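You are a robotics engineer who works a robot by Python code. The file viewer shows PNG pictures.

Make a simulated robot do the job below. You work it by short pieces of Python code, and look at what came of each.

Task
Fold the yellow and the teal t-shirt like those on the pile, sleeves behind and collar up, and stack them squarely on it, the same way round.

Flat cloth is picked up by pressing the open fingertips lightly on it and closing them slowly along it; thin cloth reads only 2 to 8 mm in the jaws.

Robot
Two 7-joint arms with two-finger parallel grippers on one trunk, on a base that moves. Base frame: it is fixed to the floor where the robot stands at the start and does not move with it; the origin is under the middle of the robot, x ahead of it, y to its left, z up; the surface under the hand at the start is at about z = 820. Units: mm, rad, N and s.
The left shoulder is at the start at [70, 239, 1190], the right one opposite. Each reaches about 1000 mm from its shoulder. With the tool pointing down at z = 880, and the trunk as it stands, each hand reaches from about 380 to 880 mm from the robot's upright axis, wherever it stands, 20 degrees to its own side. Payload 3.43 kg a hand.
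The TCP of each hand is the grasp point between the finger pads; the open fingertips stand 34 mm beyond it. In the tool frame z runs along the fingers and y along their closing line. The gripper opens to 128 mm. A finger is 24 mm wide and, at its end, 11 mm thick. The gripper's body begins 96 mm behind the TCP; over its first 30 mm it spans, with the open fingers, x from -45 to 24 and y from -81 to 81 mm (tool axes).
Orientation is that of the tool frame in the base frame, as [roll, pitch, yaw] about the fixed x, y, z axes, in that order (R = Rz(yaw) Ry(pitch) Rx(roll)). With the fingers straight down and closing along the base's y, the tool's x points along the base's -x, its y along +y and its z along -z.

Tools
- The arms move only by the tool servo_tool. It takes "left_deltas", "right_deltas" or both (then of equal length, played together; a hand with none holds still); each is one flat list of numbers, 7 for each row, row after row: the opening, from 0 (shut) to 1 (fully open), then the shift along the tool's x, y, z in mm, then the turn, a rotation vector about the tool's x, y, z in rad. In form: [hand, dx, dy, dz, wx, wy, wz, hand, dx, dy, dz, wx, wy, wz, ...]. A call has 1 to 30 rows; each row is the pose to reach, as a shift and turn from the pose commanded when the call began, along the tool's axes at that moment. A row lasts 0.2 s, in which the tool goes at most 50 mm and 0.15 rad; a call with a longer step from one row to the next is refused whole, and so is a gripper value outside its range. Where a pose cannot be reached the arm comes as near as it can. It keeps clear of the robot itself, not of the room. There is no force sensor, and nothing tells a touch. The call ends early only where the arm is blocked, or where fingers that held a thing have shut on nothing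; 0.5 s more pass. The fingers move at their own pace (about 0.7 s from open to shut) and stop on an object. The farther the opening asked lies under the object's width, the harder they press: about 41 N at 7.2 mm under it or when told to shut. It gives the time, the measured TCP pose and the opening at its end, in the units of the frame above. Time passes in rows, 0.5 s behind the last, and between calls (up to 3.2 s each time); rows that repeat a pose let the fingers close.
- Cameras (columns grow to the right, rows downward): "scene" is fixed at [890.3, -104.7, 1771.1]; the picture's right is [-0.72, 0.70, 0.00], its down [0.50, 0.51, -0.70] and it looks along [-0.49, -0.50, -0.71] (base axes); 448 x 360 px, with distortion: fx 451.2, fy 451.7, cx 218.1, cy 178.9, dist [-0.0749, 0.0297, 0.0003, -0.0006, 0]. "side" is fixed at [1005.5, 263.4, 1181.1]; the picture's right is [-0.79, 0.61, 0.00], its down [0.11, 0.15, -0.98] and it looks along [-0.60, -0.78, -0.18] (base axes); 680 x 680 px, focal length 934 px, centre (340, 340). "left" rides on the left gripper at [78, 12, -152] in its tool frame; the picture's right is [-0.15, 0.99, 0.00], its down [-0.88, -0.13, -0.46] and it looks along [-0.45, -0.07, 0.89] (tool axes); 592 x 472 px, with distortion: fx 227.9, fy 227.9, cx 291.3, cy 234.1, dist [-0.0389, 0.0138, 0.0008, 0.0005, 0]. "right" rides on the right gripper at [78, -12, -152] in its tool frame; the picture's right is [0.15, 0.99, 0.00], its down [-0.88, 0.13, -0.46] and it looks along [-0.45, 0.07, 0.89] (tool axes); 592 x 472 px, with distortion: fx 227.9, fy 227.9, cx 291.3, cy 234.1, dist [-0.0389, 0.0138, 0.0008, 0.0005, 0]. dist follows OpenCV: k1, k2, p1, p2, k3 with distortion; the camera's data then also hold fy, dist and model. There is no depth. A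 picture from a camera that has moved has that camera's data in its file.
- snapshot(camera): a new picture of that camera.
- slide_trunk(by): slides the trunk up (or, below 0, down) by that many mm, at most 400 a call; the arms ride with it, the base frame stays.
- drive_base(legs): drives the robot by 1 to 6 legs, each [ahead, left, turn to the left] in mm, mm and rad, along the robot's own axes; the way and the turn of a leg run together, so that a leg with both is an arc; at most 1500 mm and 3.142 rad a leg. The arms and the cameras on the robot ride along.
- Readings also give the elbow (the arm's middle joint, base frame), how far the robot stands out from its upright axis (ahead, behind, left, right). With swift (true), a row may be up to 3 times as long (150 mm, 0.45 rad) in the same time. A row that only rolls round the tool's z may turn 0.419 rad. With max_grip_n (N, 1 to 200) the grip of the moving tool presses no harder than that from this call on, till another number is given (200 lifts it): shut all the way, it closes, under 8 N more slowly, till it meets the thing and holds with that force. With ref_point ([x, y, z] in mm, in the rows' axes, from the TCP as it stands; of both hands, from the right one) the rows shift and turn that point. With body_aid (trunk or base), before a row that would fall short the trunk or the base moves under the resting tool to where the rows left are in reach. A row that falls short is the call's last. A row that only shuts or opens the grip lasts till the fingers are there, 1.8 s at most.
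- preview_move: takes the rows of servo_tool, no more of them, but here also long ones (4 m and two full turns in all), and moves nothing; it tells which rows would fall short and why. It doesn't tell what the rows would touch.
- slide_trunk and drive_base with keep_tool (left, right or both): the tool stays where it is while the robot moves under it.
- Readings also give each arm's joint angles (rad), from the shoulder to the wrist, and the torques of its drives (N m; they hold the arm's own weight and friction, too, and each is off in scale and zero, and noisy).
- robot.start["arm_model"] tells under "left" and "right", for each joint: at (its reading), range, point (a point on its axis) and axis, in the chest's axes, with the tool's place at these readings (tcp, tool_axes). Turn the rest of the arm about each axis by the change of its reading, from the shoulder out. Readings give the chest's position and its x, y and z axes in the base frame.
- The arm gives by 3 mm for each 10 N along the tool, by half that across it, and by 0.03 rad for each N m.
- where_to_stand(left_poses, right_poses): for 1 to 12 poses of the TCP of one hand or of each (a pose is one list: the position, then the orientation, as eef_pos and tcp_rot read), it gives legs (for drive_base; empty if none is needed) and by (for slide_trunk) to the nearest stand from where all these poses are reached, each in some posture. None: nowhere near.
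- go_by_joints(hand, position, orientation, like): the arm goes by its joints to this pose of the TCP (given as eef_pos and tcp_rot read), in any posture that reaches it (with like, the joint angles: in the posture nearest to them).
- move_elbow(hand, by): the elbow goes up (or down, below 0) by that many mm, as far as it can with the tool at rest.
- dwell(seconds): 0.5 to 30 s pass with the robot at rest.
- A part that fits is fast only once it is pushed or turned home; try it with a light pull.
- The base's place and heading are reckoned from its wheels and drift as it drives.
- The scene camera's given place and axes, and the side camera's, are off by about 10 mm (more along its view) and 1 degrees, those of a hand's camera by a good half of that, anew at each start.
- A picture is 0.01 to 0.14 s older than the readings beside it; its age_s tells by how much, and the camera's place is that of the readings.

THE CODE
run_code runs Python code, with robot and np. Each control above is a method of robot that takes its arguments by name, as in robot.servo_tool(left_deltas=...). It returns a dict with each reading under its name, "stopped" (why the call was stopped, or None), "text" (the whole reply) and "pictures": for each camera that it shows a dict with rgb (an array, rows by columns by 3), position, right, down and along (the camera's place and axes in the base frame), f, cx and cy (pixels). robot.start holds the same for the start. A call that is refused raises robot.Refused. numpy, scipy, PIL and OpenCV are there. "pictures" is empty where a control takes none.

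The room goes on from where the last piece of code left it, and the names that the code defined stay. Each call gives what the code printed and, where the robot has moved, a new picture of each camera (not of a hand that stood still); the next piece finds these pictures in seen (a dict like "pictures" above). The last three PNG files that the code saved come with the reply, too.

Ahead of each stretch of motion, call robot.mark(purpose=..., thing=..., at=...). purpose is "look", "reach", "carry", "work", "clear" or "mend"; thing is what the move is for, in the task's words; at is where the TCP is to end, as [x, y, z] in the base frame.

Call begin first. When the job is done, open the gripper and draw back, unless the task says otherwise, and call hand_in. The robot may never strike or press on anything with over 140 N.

Request:
begin()

```text
The code runs in /workdir/runs/start0.
time_s: 0.0
left_eef_pos: [677.4, -38.0, 1135.8]
left_tcp_rot: [3.14, -0.002, -3.142]
left_gripper_width: 128.0
left_joint angles: [1.799, 0.065, -1.433, 1.103, -1.435, 1.806, -2.072]
left_joint torques: [39.69, 1.59, 10.03, -2.8, -0.2, 0.33, -0.47]
left_elbow: [487.0, 235.0, 1291.0]
right_eef_pos: [440.5, -471.3, 1130.8]
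right_tcp_rot: [-3.142, 0.0, 3.142]
right_gripper_width: 128.0
right_joint angles: [2.552, 1.318, -2.192, 2.025, 1.913, -1.777, 0.668]
right_joint torques: [12.02, -16.68, 8.96, -3.08, -0.04, -0.07, -0.04]
right_elbow: [160.0, -648.0, 1290.0]
trunk travel left (down, up): [-670.0, 270.0]
robot x, y, heading: [-0.8, 5.4, -0.0]
stands out: [730.0, 300.0, 310.0, 730.0]
chest position: [4.5, -2.5, 1189.4]
chest axes: [[1.0, 0.0, -0.0038], [0.0, 1.0, 0.0021], [0.0038, -0.0021, 1.0]]
at 0 s; pictures: scene, right, left, side
```

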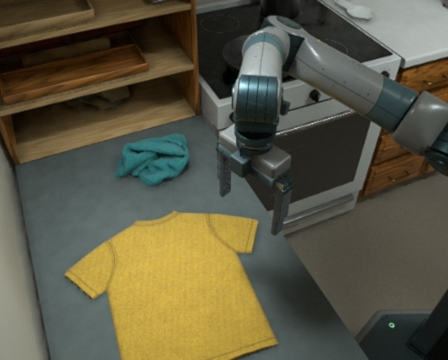

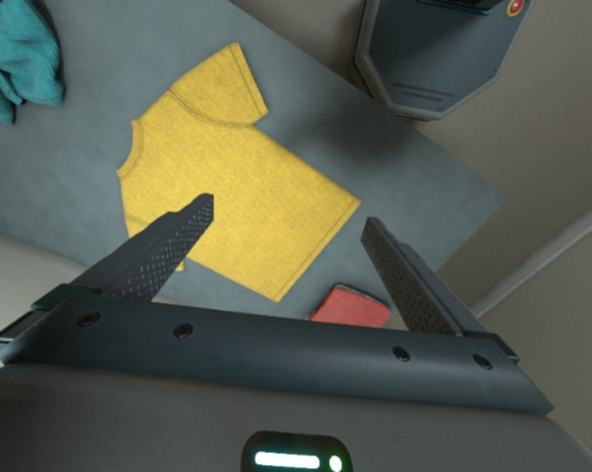

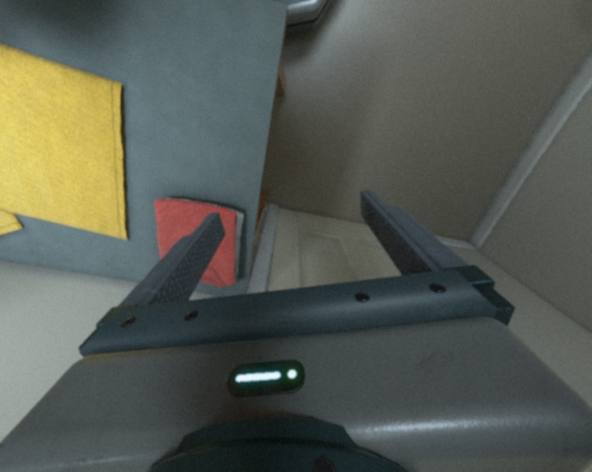

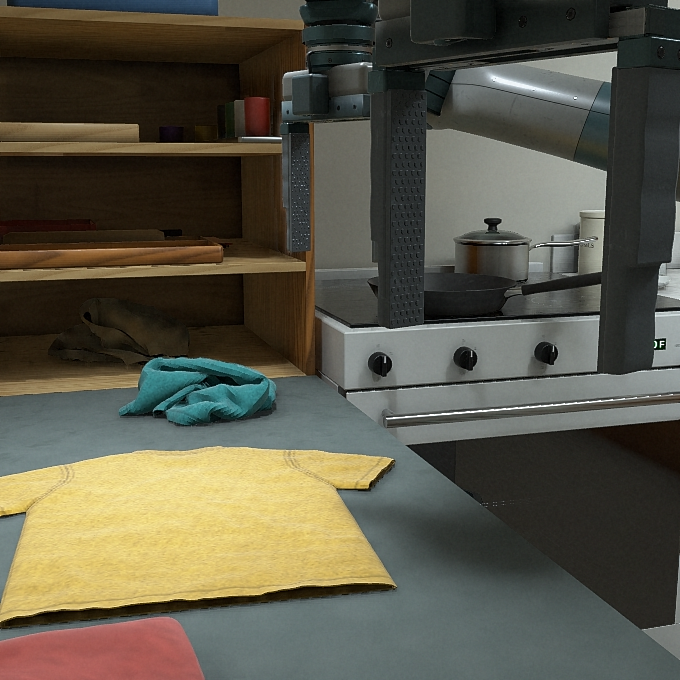

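```python
import cv2, numpy as np
from PIL import Image
from scipy.spatial.transform import Rotation as Rot
print(robot.start.keys())
for k,v in robot.start['pictures'].items():
    print(k, {a:(b if a!='rgb' else b.shape) for a,b in v.items()})
print(robot.start['arm_model'])
```

```text
dict_keys(['stopped', 'text', 'time_s', 'left_eef_pos', 'left_tcp_rot', 'left_gripper_width', 'left_joint angles', 'left_joint torques', 'left_elbow', 'right_eef_pos', 'right_tcp_rot', 'right_gripper_width', 'right_joint angles', 'right_joint torques', 'right_elbow', 'trunk travel left (down, up)', 'robot x, y, heading', 'stands out', 'chest position', 'chest axes', 'pictures', 'arm_model'])
scene {'position': array([ 890.3, -104.7, 1771.1]), 'right': array([-0.7155,  0.6986,  0.    ]), 'down': array([ 0.4977,  0.5097, -0.7018]), 'along': array([-0.4902, -0.5021, -0.7124]), 'f': 451.2, 'cx': 218.1, 'cy': 178.9, 'fy': 451.7, 'dist': array([-0.0749,  0.0297,  0.0003, -0.0006,  0.    ]), 'model': 'radial', 'age_s': 0.05, 'rgb': (360, 448, 3)}
right {'position': array([ 362.6, -483.1, 1282.7]), 'right': array([-0.147 ,  0.9891, -0.0012]), 'down': array([0.8799, 0.1313, 0.4568]), 'along': array([ 0.452 ,  0.0661, -0.8896]), 'f': 227.9, 'cx': 291.3, 'cy': 234.1, 'fy': 227.9, 'dist': array([-0.0389,  0.0138,  0.0008,  0.0005,  0.    ]), 'model': 'radial', 'age_s': 0.017, 'rgb': (472, 592, 3)}
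left {'position': array([ 599.8,  -25.9, 1288.4]), 'right': array([ 1.460e-01,  9.893e-01, -5.000e-04]), 'down': array([ 0.8804, -0.1297,  0.4561]), 'along': array([ 0.4511, -0.067 , -0.89  ]), 'f': 227.9, 'cx': 291.3, 'cy': 234.1, 'fy': 227.9, 'dist': array([-0.0389,  0.0138,  0.0008,  0.0005,  0.    ]), 'model': 'radial', 'age_s': 0.036, 'rgb': (472, 592, 3)}
side {'position': array([1005.5,  263.4, 1181.1]), 'right': array([-0.7931,  0.6091,  0.    ]), 'down': array([ 0.1121,  0.1459, -0.9829]), 'along': array([-0.5987, -0.7796, -0.184 ]), 'f': 934.1, 'cx': 340.0, 'cy': 340.0, 'age_s': 0.049, 'rgb': (680, 680, 3)}
{'left': {'at': [1.79891, 0.06528, -1.43222, 1.10252, -1.43449, 1.80589, -2.07223], 'range': [[-1.15192, 2.96706], [-0.40143, 2.56563], [-2.56563, 2.56563], [0.03491, 2.51327], [-2.86234, 2.86234], [-2.00713, 2.00713], [-3.00197, 3.00197]], 'point': [[65.5, 165.8, 0.3], [65.5, 241.9, 0.1], [190.3, 250.4, 29.6], [482.5, 237.8, 103.3], [560.5, 162.5, 133.4], [667.2, -32.5, 188.0], [667.6, -32.7, 133.0]], 'axis': [[0.0, -1.0, 0.0021], [-0.2299, 0.002, 0.9732], [-0.9712, -0.0657, -0.2292], [0.2364, -0.1399, -0.9615], [-0.466, 0.852, -0.2385], [0.8768, 0.4808, 0.0044], [-0.0066, 0.0029, 1.0]], 'slides': [False, False, False, False, False, False, False], 'tcp': [668.8, -33.2, -48.0], 'tool_axes': [[-1.0, -0.0002, -0.0066], [-0.0002, 1.0, -0.0029], [0.0066, -0.0029, -1.0]]}, 'right': {'at': [2.55115, 1.3179, -2.19144, 2.02458, 1.91323, -1.77605, 0.66846], 'range': [[-1.15192, 2.96706], [-0.40143, 2.56563], [-2.56563, 2.56563], [0.03491, 2.51327], [-2.86234, 2.86234], [-2.00713, 2.00713], [-3.00197, 3.00197]], 'point': [[65.5, -160.8, 0.9], [65.5, -237.0, 1.1], [83.3, -361.3, 28.1], [154.8, -644.9, 102.1], [254.6, -604.9, 135.4], [430.0, -465.7, 183.0], [430.5, -465.9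, 128.0]], 'axis': [[0.0, -1.0, 0.0021], [0.8328, -0.0012, -0.5535], [0.1385, -0.9678, 0.2104], [-0.3659, 0.1474, 0.9189], [0.7664, 0.6079, 0.2076], [0.6202, -0.7844, 0.0074], [0.0076, -0.0034, -1.0]], 'slides': [False, False, False, False, False, False, False], 'tcp': [431.8, -466.5, -53.0], 'tool_axes': [[-1.0, -0.0006, -0.0076], [-0.0006, 1.0, -0.0034], [0.0076, -0.0034, -1.0]]}}
at 0 s; pictures: none, as the robot has not moved
```

```python
def camR(c): return np.array([c['right'],c['down'],c['along']],float)
def K(c): return np.array([[c['f'],0,c['cx']],[0,c.get('fy',c['f']),c['cy']],[0,0,1.]])
def D(c): return np.array(c.get('dist',np.zeros(5)),float)
def proj(c,P):
    P=np.asarray(P,float); sh=P.shape[:-1]; P=P.reshape(-1,3)
    q=(P-c['position'])@camR(c).T
    z=np.where(q[:,2]>1,q[:,2],1e-6)
    x=q[:,0]/z;y=q[:,1]/z
    k1,k2,p1,p2,k3=D(c); r2=x*x+y*y
    bad=(r2>3.2)|(q[:,2]<=1)
    r2=np.minimum(r2,10);x=np.clip(x,-4,4);y=np.clip(y,-4,4)
    s=1+k1*r2+k2*r2*r2+k3*r2**3
    xd=x*s+2*p1*x*y+p2*(r2+2*x*x); yd=y*s+p1*(r2+2*y*y)+2*p2*x*y
    u=xd*c['f']+c['cx']; v=yd*c.get('fy',c['f'])+c['cy']
    u[bad]=-1e4
    return np.stack([u,v],-1).reshape(sh+(2,))
def ray(c,uv):
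    uv=np.asarray(uv,float).reshape(-1,1,2)
    n=cv2.undistortPointsIter(uv,K(c),D(c),None,None,(3,50,1e-9)).reshape(-1,2)
    d=np.c_[n,np.ones(len(n))]@camR(c)
    return d/np.linalg.norm(d,axis=1,keepdims=True)
def onz(c,uv,z=820):
    d=ray(c,uv); t=(z-c['position'][2])/d[:,2]
    return c['position']+d*t[:,None]
def tri(obs):
    A=np.zeros((3,3));b=np.zeros(3)
    for c,uv in obs:
        d=ray(c,uv)[0];M=np.eye(3)-np.outer(d,d);A+=M;b+=M@c['position']
    p=np.linalg.solve(A,b)
    return p,[float(np.linalg.norm(np.cross(ray(c,uv)[0],p-c['position']))) for c,uv in obs]
def topdown(c,z=820,xr=(-100,1100),yr=(-1400,200),s=0.6,grid=100):
    # image up=+x, left=+y
    H=int((xr[1]-xr[0])*s);W=int((yr[1]-yr[0])*s)
    X=xr[1]-(np.arange(H)+.5)/s;Y=yr[1]-(np.arange(W)+.5)/s
    YY,XX=np.meshgrid(Y,X)
    uv=proj(c,np.stack([XX,YY,np.full_like(XX,z)],-1)).astype(np.float32)
    im=cv2.remap(c['rgb'],uv[...,0],uv[...,1],cv2.INTER_CUBIC)
    if grid:
        im=im.copy();ov=im.copy()
        for x in range(int(np.ceil(xr[0]/grid))*grid,xr[1],grid):
            r=int((xr[1]-x)*s);cv2.line(ov,(0,r),(W,r),(255,255,255),1);cv2.putText(im,str(x),(2,r-2),0,0.4,(255,255,255),1);cv2.putText(ov,str(x),(2,r-2),0,0.4,(255,255,255),1)
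        for y in range(int(np.ceil(yr[0]/grid))*grid,yr[1],grid):
            r=int((yr[1]-y)*s);cv2.line(ov,(r,0),(r,H),(255,255,255),1);cv2.putText(im,str(y),(r+2,12),0,0.4,(255,255,255),1);cv2.putText(ov,str(y),(r+2,12),0,0.4,(255,255,255),1)
        im=cv2.addWeighted(ov,0.3,im,0.7,0)
    return im
def save(n,im): Image.fromarray(im).save(n+'.png')
def zoom(c,x0,y0,x1,y1,s=4):
    im=c['rgb'] if isinstance(c,dict) else c
    return cv2.resize(im[y0:y1,x0:x1],None,fx=s,fy=s,interpolation=cv2.INTER_CUBIC)
P0=robot.start['pictures']
save('a',topdown(P0['scene']));save('b',topdown(P0['right']));save('c',topdown(P0['left']))
```

```text
at 0 s; pictures: a.png, b.png, c.png
```

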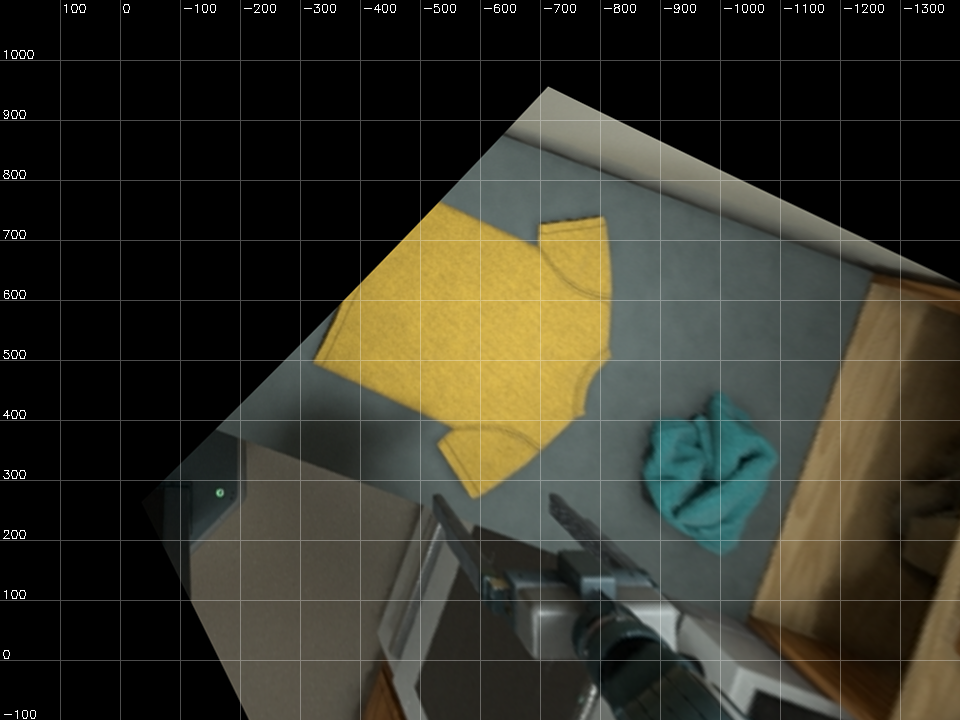

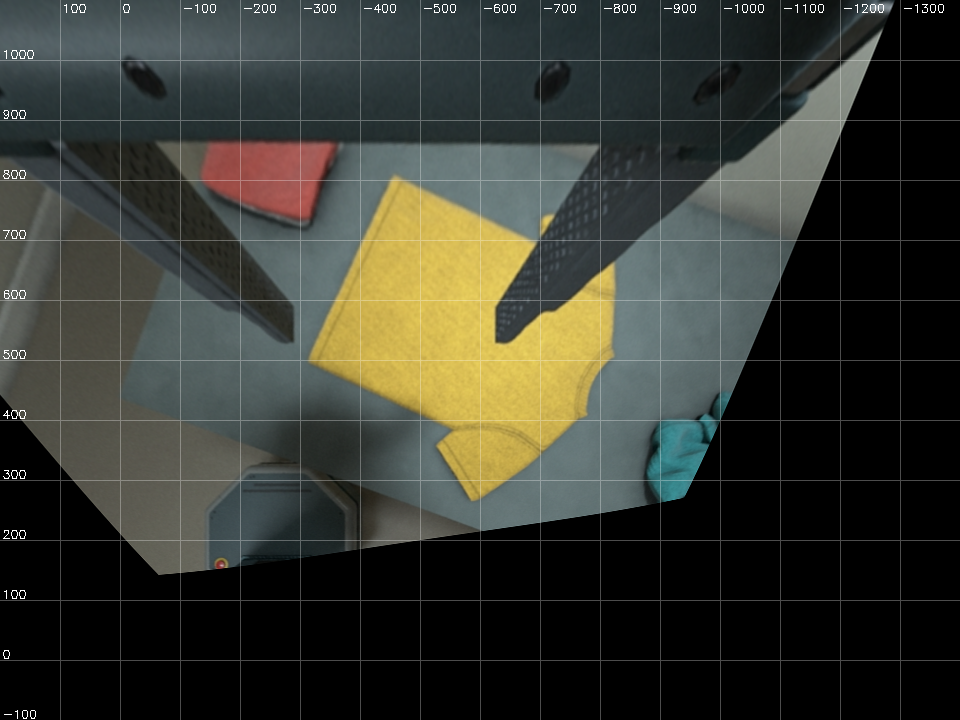

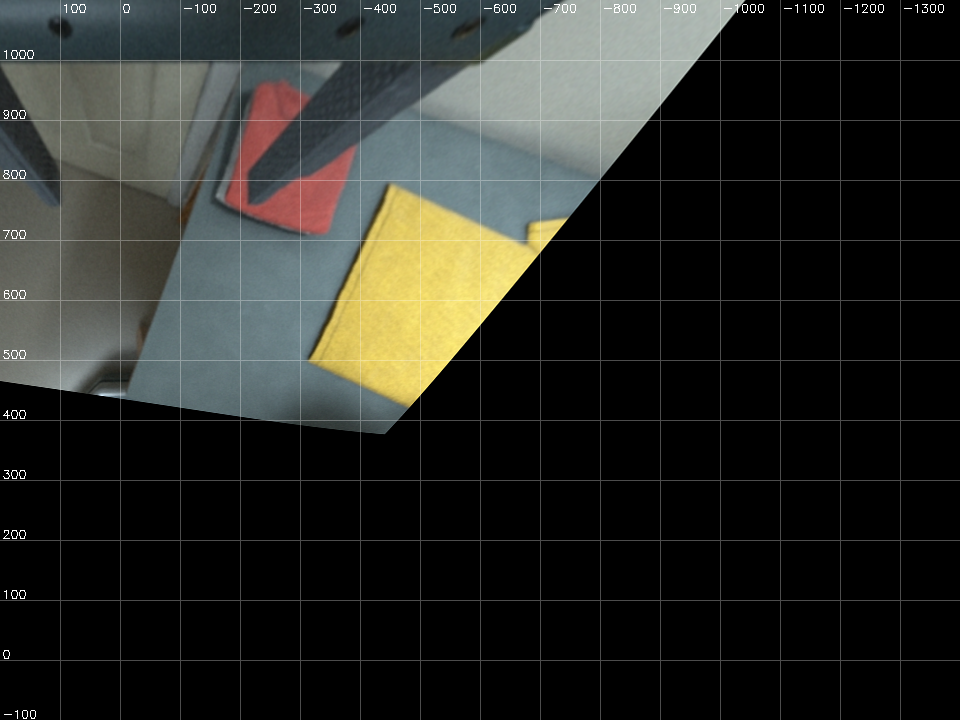

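```python
save('a',zoom(P0['left'],130,170,290,310,6));save('b',zoom(P0['right'],80,20,420,340,3));save('c',zoom(P0['side'],0,330,440,680,2.5))
```

```text
at 0 s; pictures: a.png, b.png, c.png
```

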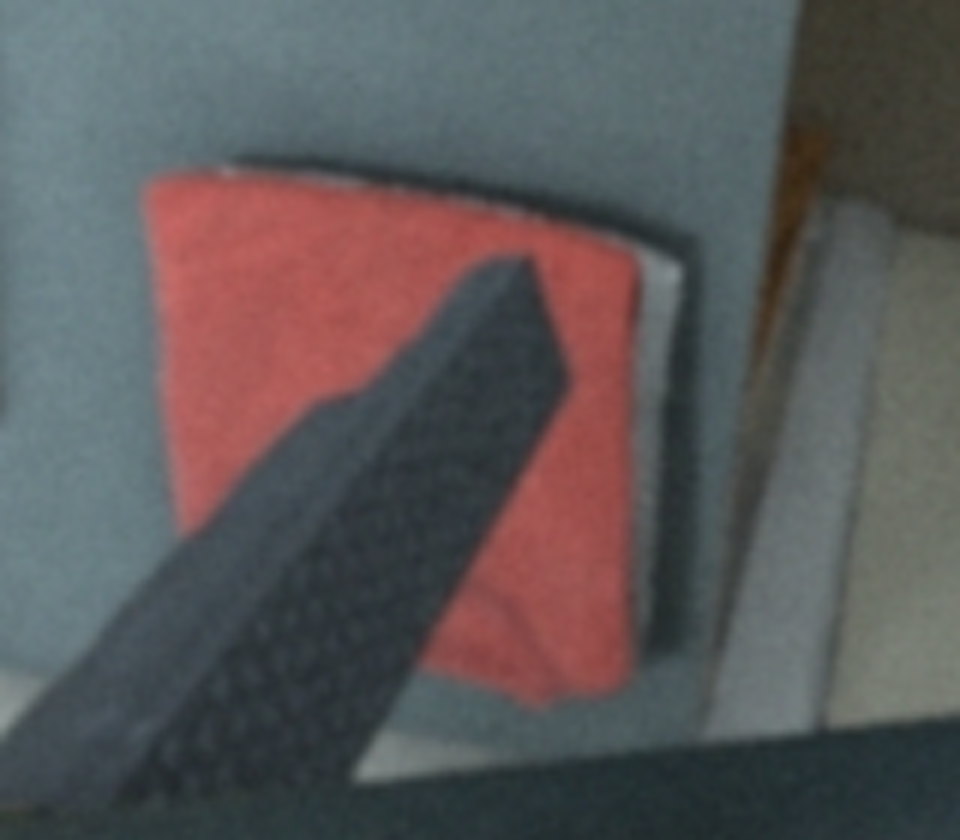

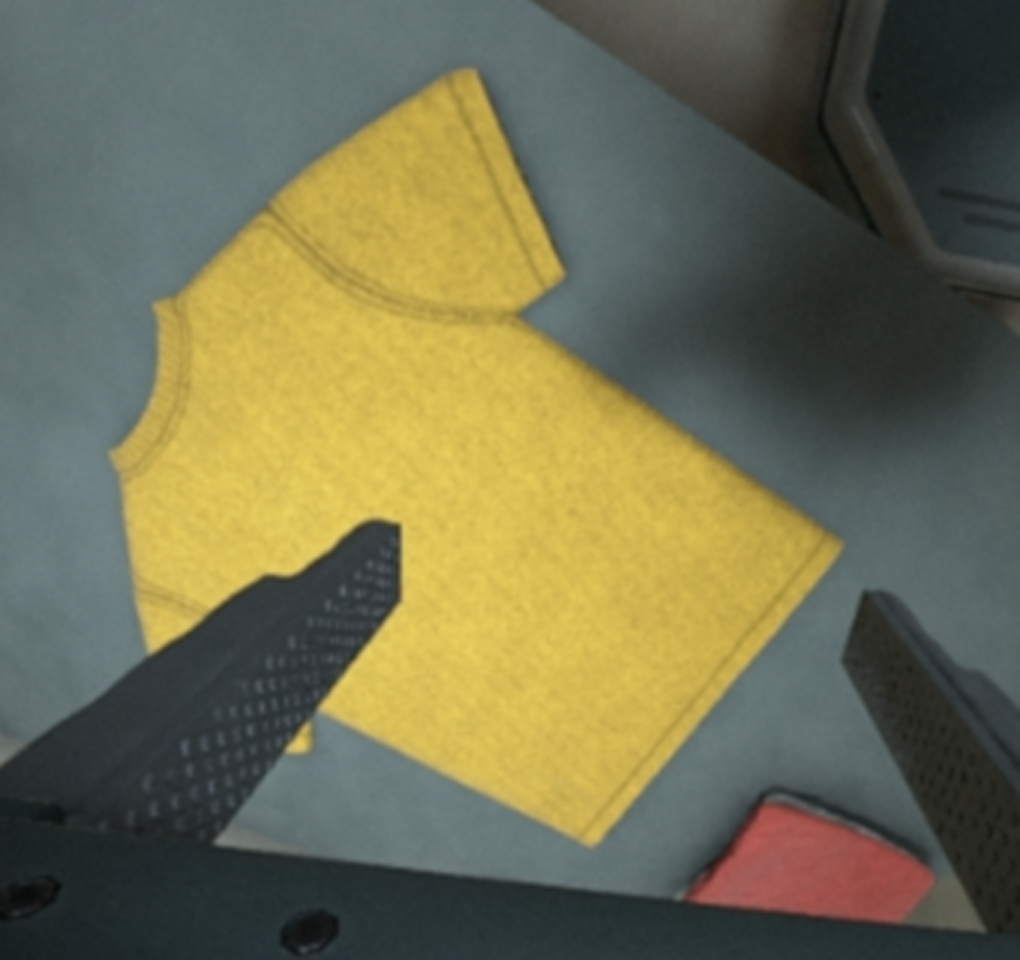

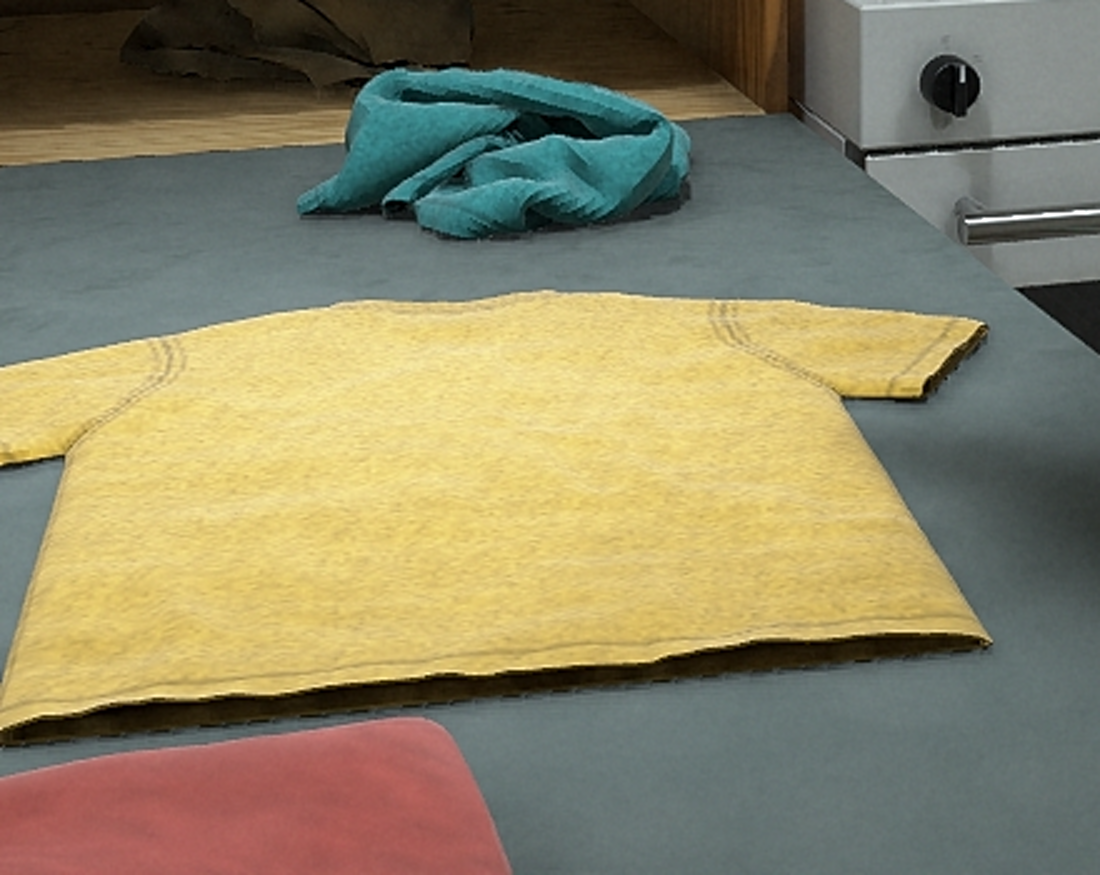

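```python
S,R_,L_,Sd=P0['scene'],P0['right'],P0['left'],P0['side']
def zr(p): return (80+(p[0]+.5)/3-.5,20+(p[1]+.5)/3-.5)
def zl(p): return (130+(p[0]+.5)/6-.5,170+(p[1]+.5)/6-.5)
def zs(p): return ((p[0]+.5)/2.5-.5,330+(p[1]+.5)/2.5-.5)
print('hem near',tri([(R_,zr((845,543))),(L_,(122,84)),(Sd,zs((993,642))),(S,(278,343))]))
print('hem far',tri([(R_,zr((592,848))),(L_,(127,239)),(Sd,zs((-5,742)))]))
print('sleeve near top',tri([(R_,zr((474,68))),(Sd,zs((990,325))),(S,(258,220))]))
print('sleeve near bot',tri([(R_,zr((566,275))),(Sd,zs((922,397))),(S,(252,252))]))
print('pile corner',tri([(R_,zr((766,800))),(L_,zl((147,183))),(Sd,zs((435,720)))]))
print('pile corner2',tri([(R_,zr((934,876))),(L_,zl((637,255)))]))
TH=np.radians(-20)
eu=np.array([np.cos(TH),np.sin(TH),0]);ev=np.array([-np.sin(TH),np.cos(TH),0]);ez=np.array([0,0,1.])
RT=np.stack([eu,ev,ez],1)
def T2B(p): return np.asarray(p,float)@RT.T
def B2T(p): return np.asarray(p,float)@RT
def td(c,z=820,ur=(350,1100),vr=(-1000,200),s=0.9,grid=100):
    c2=dict(c);c2['position']=B2T(c['position'])
    for k in('right','down','along'):c2[k]=B2T(c[k])
    return topdown(c2,z,ur,vr,s,grid)
save('a',td(S));save('b',td(R_));save('c',td(L_))
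```

```text
hem near (array([ 496.94605987, -316.15900388,  818.45005586]), [3.52579923568819, 2.4486887377923745, 2.212823001767582, 5.997274536511312])
hem far (array([ 800.14864741, -454.89069056,  818.91165304]), [7.190135514029084, 6.443460780700942, 1.6311188680251432])
sleeve near top (array([ 264.56116504, -587.61704982,  817.04329127]), [0.8883454843586858, 0.708757831713123, 1.558471794102016])
sleeve near bot (array([ 356.78782743, -527.19906897,  817.26261412]), [0.8114548834978672, 0.8368516498796453, 1.3885150461796005])
pile corner (array([ 707.37058418, -325.63339861,  848.5511724 ]), [1.3235668634893478, 2.7717084794063926, 2.0802153108899515])
pile corner2 (array([ 756.27171287, -165.10101052,  858.02700515]), [4.675784278509304, 4.675784278509379])
at 0 s; pictures: a.png, b.png, c.png
```

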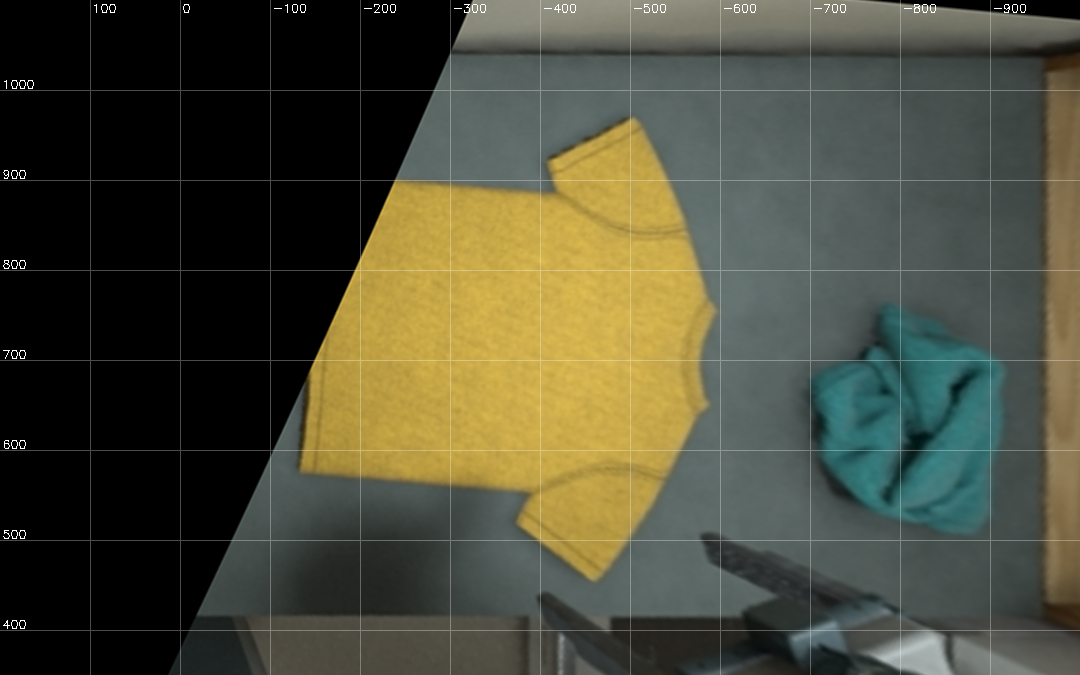

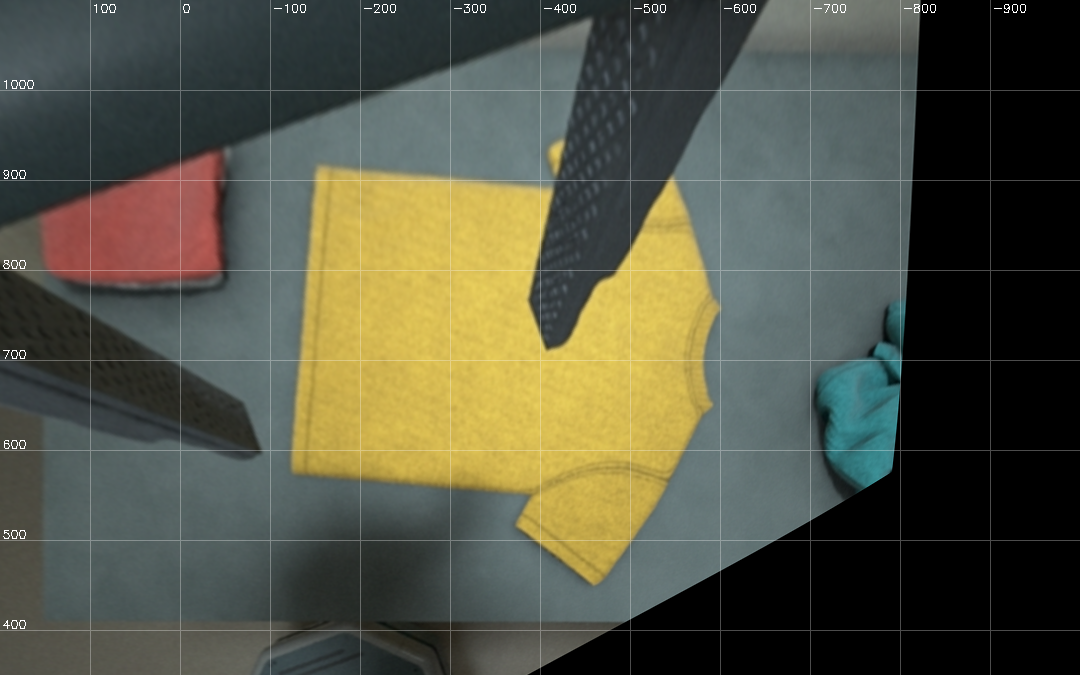

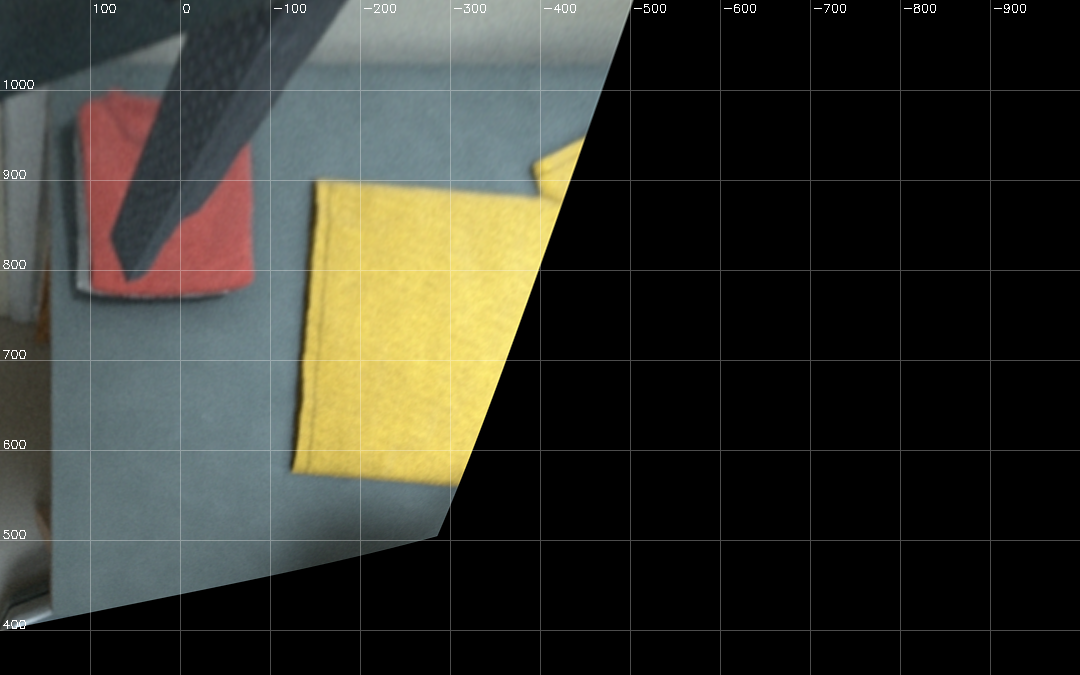

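```python
AM=robot.start['arm_model']
def fk(h,q):
    m=AM[h];R=np.eye(3);t=np.zeros(3);pts=[];axs=[]
    for i in range(7):
        a=np.array(m['axis'][i]);a=a/np.linalg.norm(a);p=np.array(m['point'][i])
        pts.append(R@p+t);axs.append(R@a)
        Ri=Rot.from_rotvec(a*(q[i]-m['at'][i])).as_matrix()
        t=t+R@(p-Ri@p);R=R@Ri
    return R@np.array(m['tcp'])+t,R@np.array(m['tool_axes']).T,np.array(pts),np.array(axs)
from scipy.optimize import least_squares
QN={'left':np.array([2.2,0.9,-1.8,1.6,1.7,-1.6,0.]),'right':np.array([2.2,0.9,-1.8,1.6,1.7,-1.6,0.])}
def ik(h,p,R,q0,w=0.5):
    rg=np.array(AM[h]['range']);q0=np.clip(q0,rg[:,0]+.03,rg[:,1]-.03)
    def f(q):
        a,b,_,_=fk(h,q)
        return np.r_[a-p,300*Rot.from_matrix(b@R.T).as_rotvec(),w*(q-q0)]
    r=least_squares(f,q0,bounds=(rg[:,0]+.02,rg[:,1]-.02))
    return r.x,np.linalg.norm(r.fun[:6])
def Rtool(camaz,tilt=0,tiltaz=0):
    """table frame. camaz: azimuth (deg) of tool x (camera side); fingers lean by tilt toward azimuth tiltaz"""
    a=np.radians(camaz);x=np.array([np.cos(a),np.sin(a),0]);z=np.array([0,0,-1.]);R=np.stack([x,np.cross(z,x),z],1)
    b=np.radians(tiltaz);d=np.array([np.cos(b),np.sin(b),0])
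    return Rot.from_rotvec(np.cross(z,d)*np.radians(tilt)).as_matrix()@R
def chk(h,stand,tip,R,q0=None,zc=1190):
    Rs=Rot.from_euler('z',stand[2],degrees=True).as_matrix();o=np.array([stand[0],stand[1],zc])
    p=np.array(tip,float)-34*R[:,2]
    q,e=ik(h,Rs.T@(p-o),Rs.T@R,QN[h] if q0 is None else q0)
    el=Rs@fk(h,q)[2][3]+o
    return q,e,el
np.set_printoptions(precision=2,suppress=True,linewidth=160)
for su in (110,150,190):
  st=(su,-310,0);print('stand',st)
  for h,tip,R in [('left',(890,-170,820),Rtool(90)),('right',(945,-485,820),Rtool(-90)),('left',(745,-160,830),Rtool(90,45,0)),('right',(640,-460,830),Rtool(-90,45,0)),
                ('left',(595,-150,820),Rtool(90)),('right',(480,-450,820),Rtool(-90)),('left',(735,-160,830),Rtool(90,45,180)),('right',(790,-480,830),Rtool(-90,45,180))]:
    q,e,el=chk(h,st,tip,R);print(h,tip,q,round(e,1),el.round())
save('a',np.hstack([td(L_,852,(720,1060),(-130,180),2,50),td(R_,852,(720,1060),(-130,180),2,50)]))
save('b',np.hstack([zoom(L_,240,0,360,240,4),zoom(S,288,120,448,360,4)]))
```

```text
stand (110, -310, 0)
left (890, -170, 820) [ 1.51  0.21 -1.81  0.82  1.7  -1.35 -0.97] 0.0 [ 600.  -10. 1159.]
right (945, -485, 820) [ 1.46 -0.01 -1.87  0.17  1.84 -1.4  -1.4 ] 8.4 [ 600. -513. 1135.]
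left (745, -160, 830) [ 1.5   0.61 -2.03  2.16  0.43 -1.36  0.31] 0.0 [ 543.  151. 1152.]
right (640, -460, 830) [ 1.44  0.6  -2.08  2.44  0.32 -1.62  0.46] 0.0 [ 539. -767. 1129.]
left (595, -150, 820) [ 1.63  0.64 -1.96  2.12  1.43 -1.25 -0.08] 0.0 [ 537.  164. 1201.]
right (480, -450, 820) [ 1.57  0.62 -1.95  2.44  1.28 -1.33  0.29] 0.0 [ 543. -770. 1180.]
left (735, -160, 830) [ 1.44 -0.05 -2.55  0.27  2.66 -1.99 -1.35] 6.5 [ 596. -109. 1111.]
right (790, -480, 830) [ 1.43 -0.03 -2.48  0.17  2.57 -1.99 -1.41] 48.1 [ 596. -512. 1108.]
stand (150, -310, 0)
left (890, -170, 820) [ 1.54  0.31 -1.84  1.09  1.68 -1.32 -0.8 ] 0.0 [ 632.   34. 1171.]
right (945, -485, 820) [ 1.5   0.23 -1.8   0.73  1.71 -1.36 -1.08] 0.0 [ 639. -612. 1156.]
left (745, -160, 830) [ 1.49  0.61 -2.04  2.27  0.39 -1.45  0.37] 0.0 [ 581.  153. 1145.]
right (640, -460, 830) [ 1.67  0.35 -2.45  2.49  0.35 -1.6   0.88] 15.2 [ 625. -676. 1209.]
left (595, -150, 820) [ 1.62  0.66 -1.96  2.24  1.38 -1.27  0.03] 0.0 [ 573.  170. 1197.]
right (480, -450, 820) [ 2.02  0.22 -2.55  2.49  1.14 -0.7   0.65] 14.6 [ 607. -624. 1350.]
left (735, -160, 830) [ 1.38  0.2  -1.73  0.75  2.01 -1.98 -0.97] 0.0 [ 634.  -14. 1108.]
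right (790, -480, 830) [ 1.44 -0.03 -2.55  0.25  2.64 -1.99 -1.39] 16.3 [ 637. -518. 1111.]
stand (190, -310, 0)
left (890, -170, 820) [ 1.57  0.39 -1.86  1.3   1.65 -1.29 -0.67] 0.0 [ 664.   65. 1181.]
right (945, -485, 820) [ 1.53  0.35 -1.83  1.03  1.69 -1.32 -0.9 ] 0.0 [ 669. -663. 1169.]
left (745, -160, 830) [ 1.46  0.6  -2.07  2.38  0.35 -1.56  0.43] 0.0 [ 621.  151. 1136.]
right (640, -460, 830) [ 1.67  0.18 -2.55  2.49  0.39 -1.65  1.08] 43.8 [ 681. -606. 1209.]
left (595, -150, 820) [ 1.6   0.66 -1.96  2.36  1.32 -1.29  0.15] 0.0 [ 611.  172. 1190.]
right (480, -450, 820) [ 2.    0.15 -2.55  2.49  1.17 -0.68  0.7 ] 42.5 [ 654. -594. 1344.]
left (735, -160, 830) [ 1.4   0.32 -1.75  1.04  2.07 -1.88 -0.82] 0.0 [ 666.   35. 1114.]
right (790, -480, 830) [ 1.4   0.18 -1.82  0.63  2.05 -1.99 -1.1 ] 0.0 [ 676. -592. 1114.]
at 0 s; pictures: a.png, b.png
```

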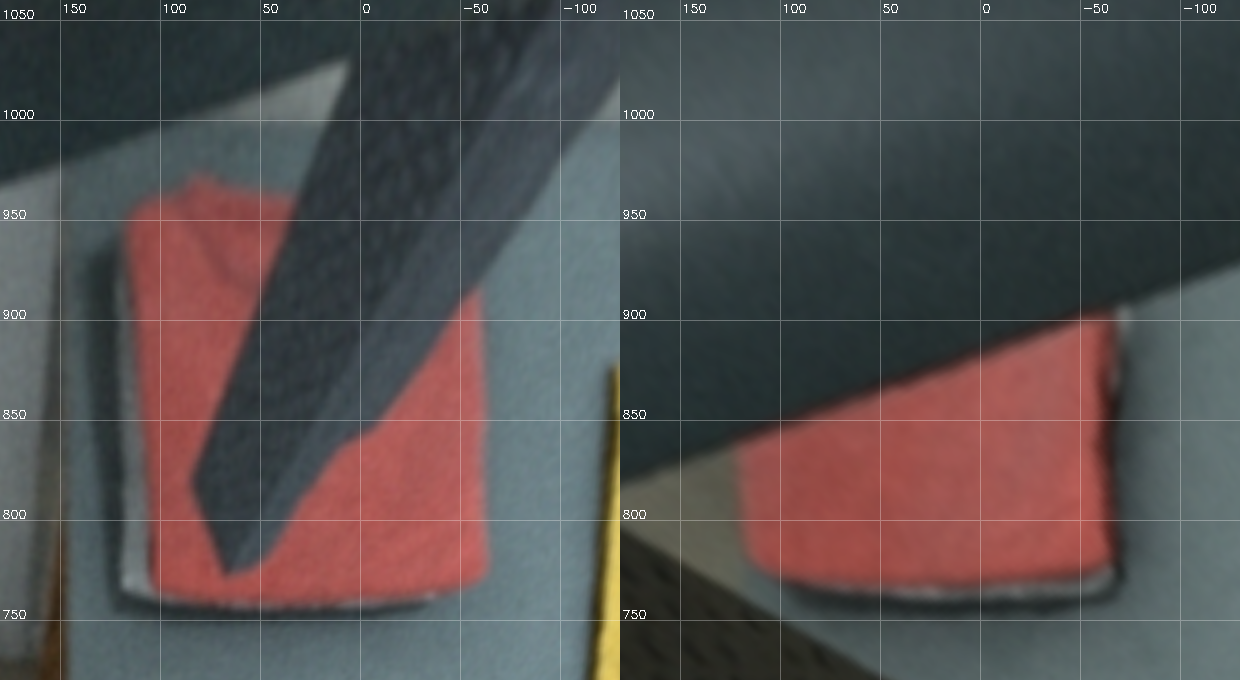

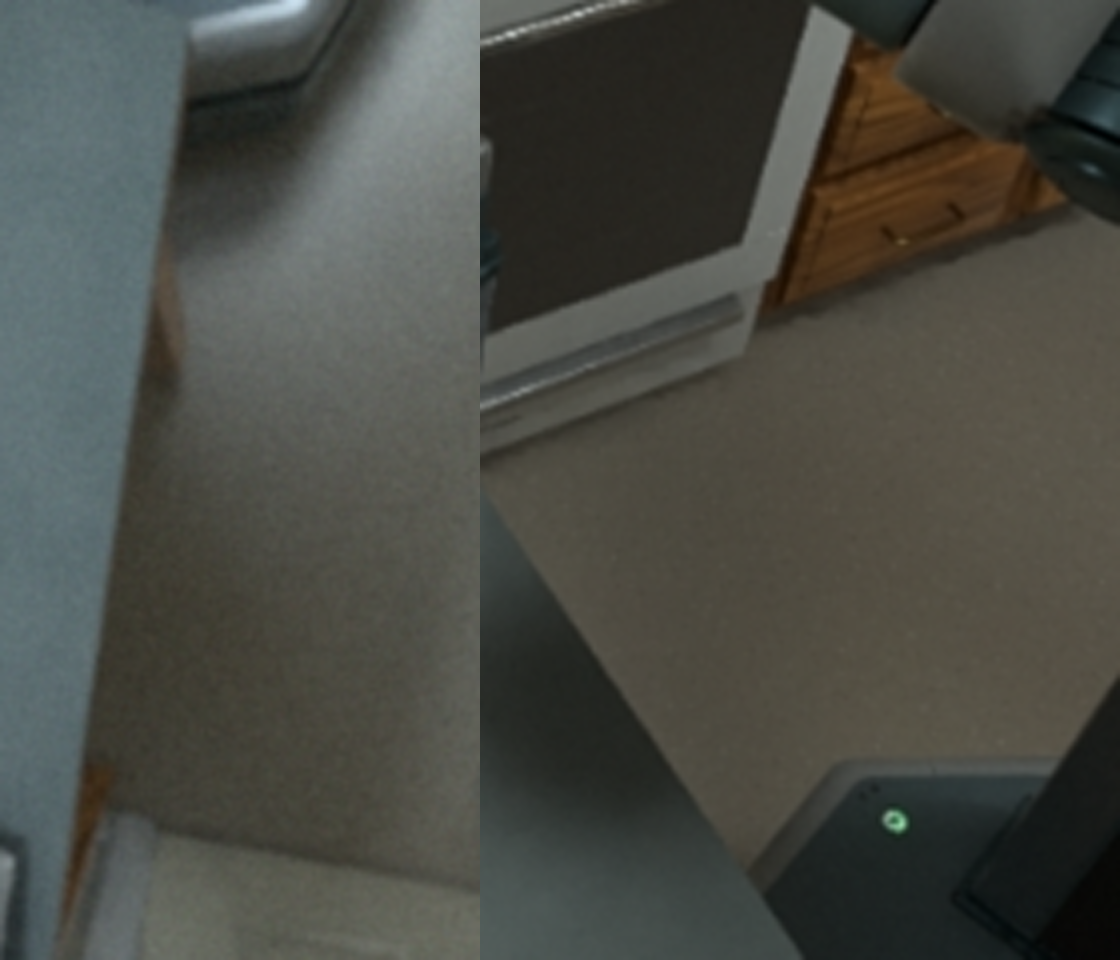

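```python
from scipy.spatial.transform import Slerp
HANDS=('left','right')
last=robot.start
CMD={};GRIP={'left':128.,'right':128.}
def meas(h,r=None):
    r=r or last
    return np.array(r[h+'_eef_pos'],float),Rot.from_euler('xyz',r[h+'_tcp_rot']).as_matrix()
def sync(*hs):
    for h in hs or HANDS: CMD[h]=meas(h)
sync()
def tipT(h,m=True):
    p,R=meas(h) if m else CMD[h]
    return B2T(p+34*R[:,2])
def RT_(h,m=False): return RT.T@(meas(h) if m else CMD[h])[1]
def status():
    for h in HANDS:
        R=RT_(h,True)
        print(h,'tip',tipT(h).round(1),'cmd',tipT(h,False).round(1),'w',last[h+'_gripper_width'],'z',R[:,2].round(2),'x',R[:,0].round(2),'elb',B2T(last[h+'_elbow']).round(),'\n    q',last[h+'_joint angles'],'tq',last[h+'_joint torques'])
    print('t',last['time_s'],'stopped',last['stopped'],'chest',B2T(last['chest position']).round())
def plan(wps,v=40,w=0.12,g=25,ease=True,n=None):
    """wps: {hand:[(tip,R,grip),...]} table frame; returns {hand:[(tcp,R,grip)]} base frame"""
    P={}
    for h,l in wps.items():
        p0,R0=CMD[h];seq=[(p0+34*R0[:,2],R0,GRIP[h])]
        for tip,R,gr in l:
            seq.append((seq[-1][0] if tip is None else T2B(tip),seq[-1][1] if R is None else RT@R,seq[-1][2] if gr is None else gr))
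        P[h]=seq
    N=len(next(iter(P.values())));seg=[]
    for i in range(1,N):
        c=1e-3
        for s in P.values():
            a,b=s[i-1],s[i]
            c=max(c,np.linalg.norm((b[0]-34*b[1][:,2])-(a[0]-34*a[1][:,2]))/v,np.linalg.norm(b[0]-a[0])/v,Rot.from_matrix(b[1]@a[1].T).magnitude()/w,abs(b[2]-a[2])/g)
        seg.append(c)
    cum=np.r_[0,np.cumsum(seg)]
    if n is None: n=max(1,int(np.ceil(cum[-1]+(1 if ease and cum[-1]>2 else 0))))
    wt=np.ones(n)
    if ease and n>3: wt[0]=wt[-1]=0.5
    ts=np.minimum(np.cumsum(wt)/wt.sum()*cum[-1],cum[-1])
    out={}
    for h,s in P.items():
        sl=Slerp(cum,Rot.from_matrix([x[1] for x in s]));Rs=sl(ts).as_matrix()
        tp=np.stack([np.interp(ts,cum,[x[0][k] for x in s]) for k in range(3)],1);gs=np.interp(ts,cum,[x[2] for x in s])
        out[h]=[(tp[i]-34*Rs[i][:,2],Rs[i],gs[i]) for i in range(n)]
    return out
def rows(h,seq):
    p0,R0=CMD[h];o=[]
    for p,R,gr in seq: o+=[float(np.clip(gr/128,0,1))]+[float(x) for x in R0.T@(p-p0)]+[float(x) for x in Rot.from_matrix(R0.T@R).as_rotvec()]
    return o
def preview(pl):
    n=len(next(iter(pl.values())));idx=np.unique(np.linspace(0,n-1,min(n,30)).round().astype(int))
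    r=robot.preview_move(**{h+'_deltas':rows(h,[s[i] for i in idx]) for h,s in pl.items()})
    print(n,'rows;',r['text'][:900])
def run(pl,**kw):
    global last
    n=len(next(iter(pl.values())))
    for a in range(0,n,30):
        last=robot.servo_tool(**{h+'_deltas':rows(h,s[a:a+30]) for h,s in pl.items()},**kw)
        for h,s in pl.items(): e=s[a:a+30][-1];CMD[h]=(e[0],e[1]);GRIP[h]=e[2]
        if last['stopped']:
            print('STOPPED',last['text']);sync(*pl.keys());return False
    return True
def cat(*pls):
    return {h:sum([p[h] for p in pls],[]) for h in pls[0]}
def chain(*specs):
    """several plans one after the other: specs=(wps,kwargs)"""
    sv=(dict(CMD),dict(GRIP));pls=[]
    for wps,kw in specs:
        p=plan(wps,**kw);pls.append(p)
        for h,s in p.items(): CMD[h]=(s[-1][0],s[-1][1]);GRIP[h]=s[-1][2]
    CMD.update(sv[0]);GRIP.update(sv[1]);return cat(*pls)
def mark(purpose,thing,tip): robot.mark(purpose=purpose,thing=thing,at=[float(x) for x in T2B(np.array(tip,float)+[0,0,34])])
STAND=np.array([130,-290,0.])
r0=np.array([-0.8,5.4,0])
def future(tip,R):  # table-frame pose now that will be (tip,R) after the drive
    return B2T(np.array(tip,float)-STAND+r0),RT.T@R
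tl,Rl=future((598,-155,960),Rtool(85));tr,Rr=future((490,-435,960),Rtool(-95))
pl=plan({'right':[(tr,Rr,44)]},v=45,w=0.14);preview(pl)
ql,e,_=chk('left',(130,-290,0),(598,-155,960),Rtool(85));print(ql,e)
print(chk('right',(130,-290,0),(490,-435,960),Rtool(-95)),chk('right',(130,-290,0),(485,-435,820),Rtool(-95)))
```

```text
12 rows; right hand would fall short: row 11, 12 (row 11: joint 4 at its end (1 is at the shoulder); short by 23.0 mm and 0.087 rad; the last pose is in reach with the trunk moved by -50.0 mm; with body_aid the robot looks for a place from which the rows are in reach)
[ 1.86  0.62 -1.82  2.18  1.73 -1.38 -0.14] 0.00047890096754848175
(array([ 1.86,  0.66, -1.76,  2.49,  1.72, -1.38,  0.32]), np.float64(5.208279965765781), array([ 540.6 , -763.01, 1289.99])) (array([ 1.55,  0.63, -1.94,  2.49,  1.25, -1.35,  0.41]), np.float64(0.0019087318000289056), array([ 559.74, -754.15, 1173.34]))
at 0 s; pictures: scene, side
```

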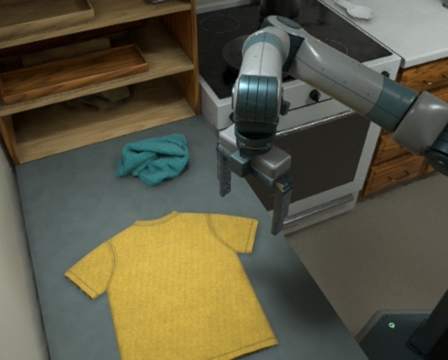

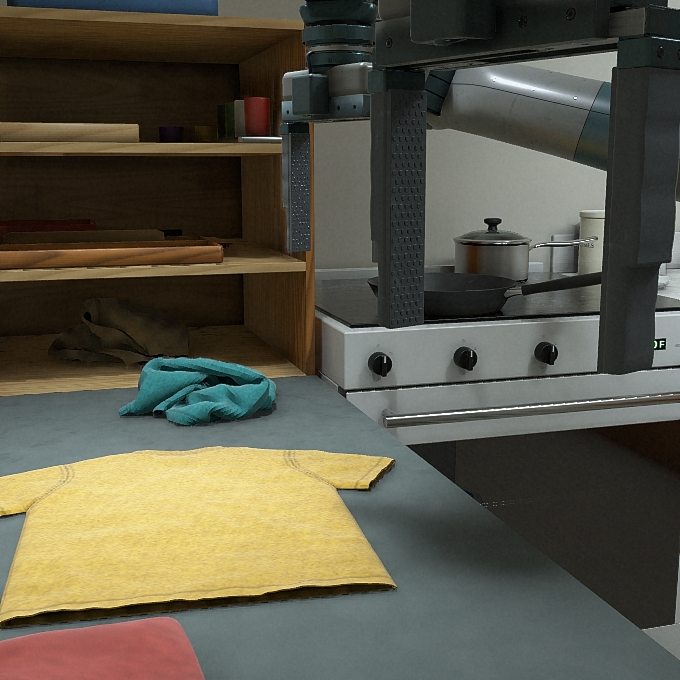

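```python
STAND=np.array([105,-300,0.])
tl,Rl=future((598,-155,960),Rtool(85));tr,Rr=future((497,-435,960),Rtool(-95))
pl=plan({'right':[(tr,Rr,44)]},v=45,w=0.14);preview(pl)
ql,e,_=chk('left',(105,-300,0),(598,-155,960),Rtool(85));print(ql,e)
```

```text
12 rows; every row is in reach
[ 1.86  0.63 -1.82  2.11  1.73 -1.39 -0.22] 0.00040069844086902597
at 0 s; pictures: scene, side
```

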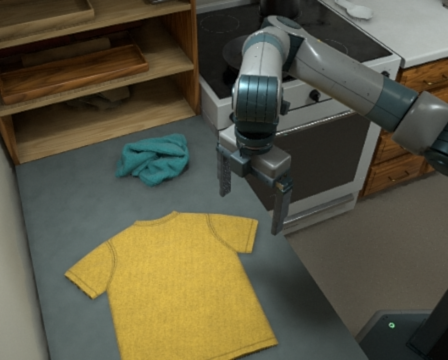

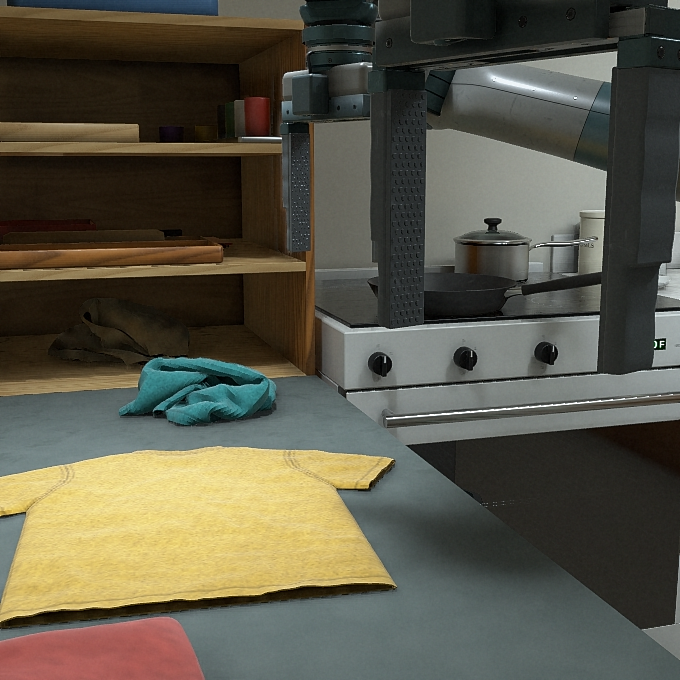

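```python
mark('reach','yellow t-shirt',tr)
run(pl)
mark('reach','yellow t-shirt',tl)
Rb=RT@Rl
try:
    last=robot.go_by_joints(hand='left',position=[float(x) for x in T2B(tl)-34*Rb[:,2]],orientation=[float(x) for x in Rot.from_matrix(Rb).as_euler('xyz')],like=[float(x) for x in ql])
    sync('left')
except robot.Refused as e: print('refused',e)
status()
```

```text
left tip [411.7 309.9 960.1] cmd [411.7 309.9 960.1] w 128.0 z [ 0.  0. -1.] x [-0.26  0.97  0.  ] elb [ 229.  591. 1279.] 
    q [1.841, 0.661, -1.785, 2.15, 1.719, -1.419, -0.206] tq [31.55, 0.39, 10.17, -2.66, -0.06, 0.21, -0.33]
right tip [410.6  13.3 961.6] cmd [411.9  12.  960. ] w 44.0 z [ 0.  0. -1.] x [ 0.26 -0.97  0.  ] elb [ 534. -273. 1365.] 
    q [2.084, 0.552, -2.009, 2.435, 1.749, -1.154, 0.271] tq [20.23, -2.72, 6.75, -2.01, -0.07, -0.01, 0.01]
t 10.0 stopped None chest [   4.    2. 1190.]
at 10 s; pictures: scene, right, left, side
```

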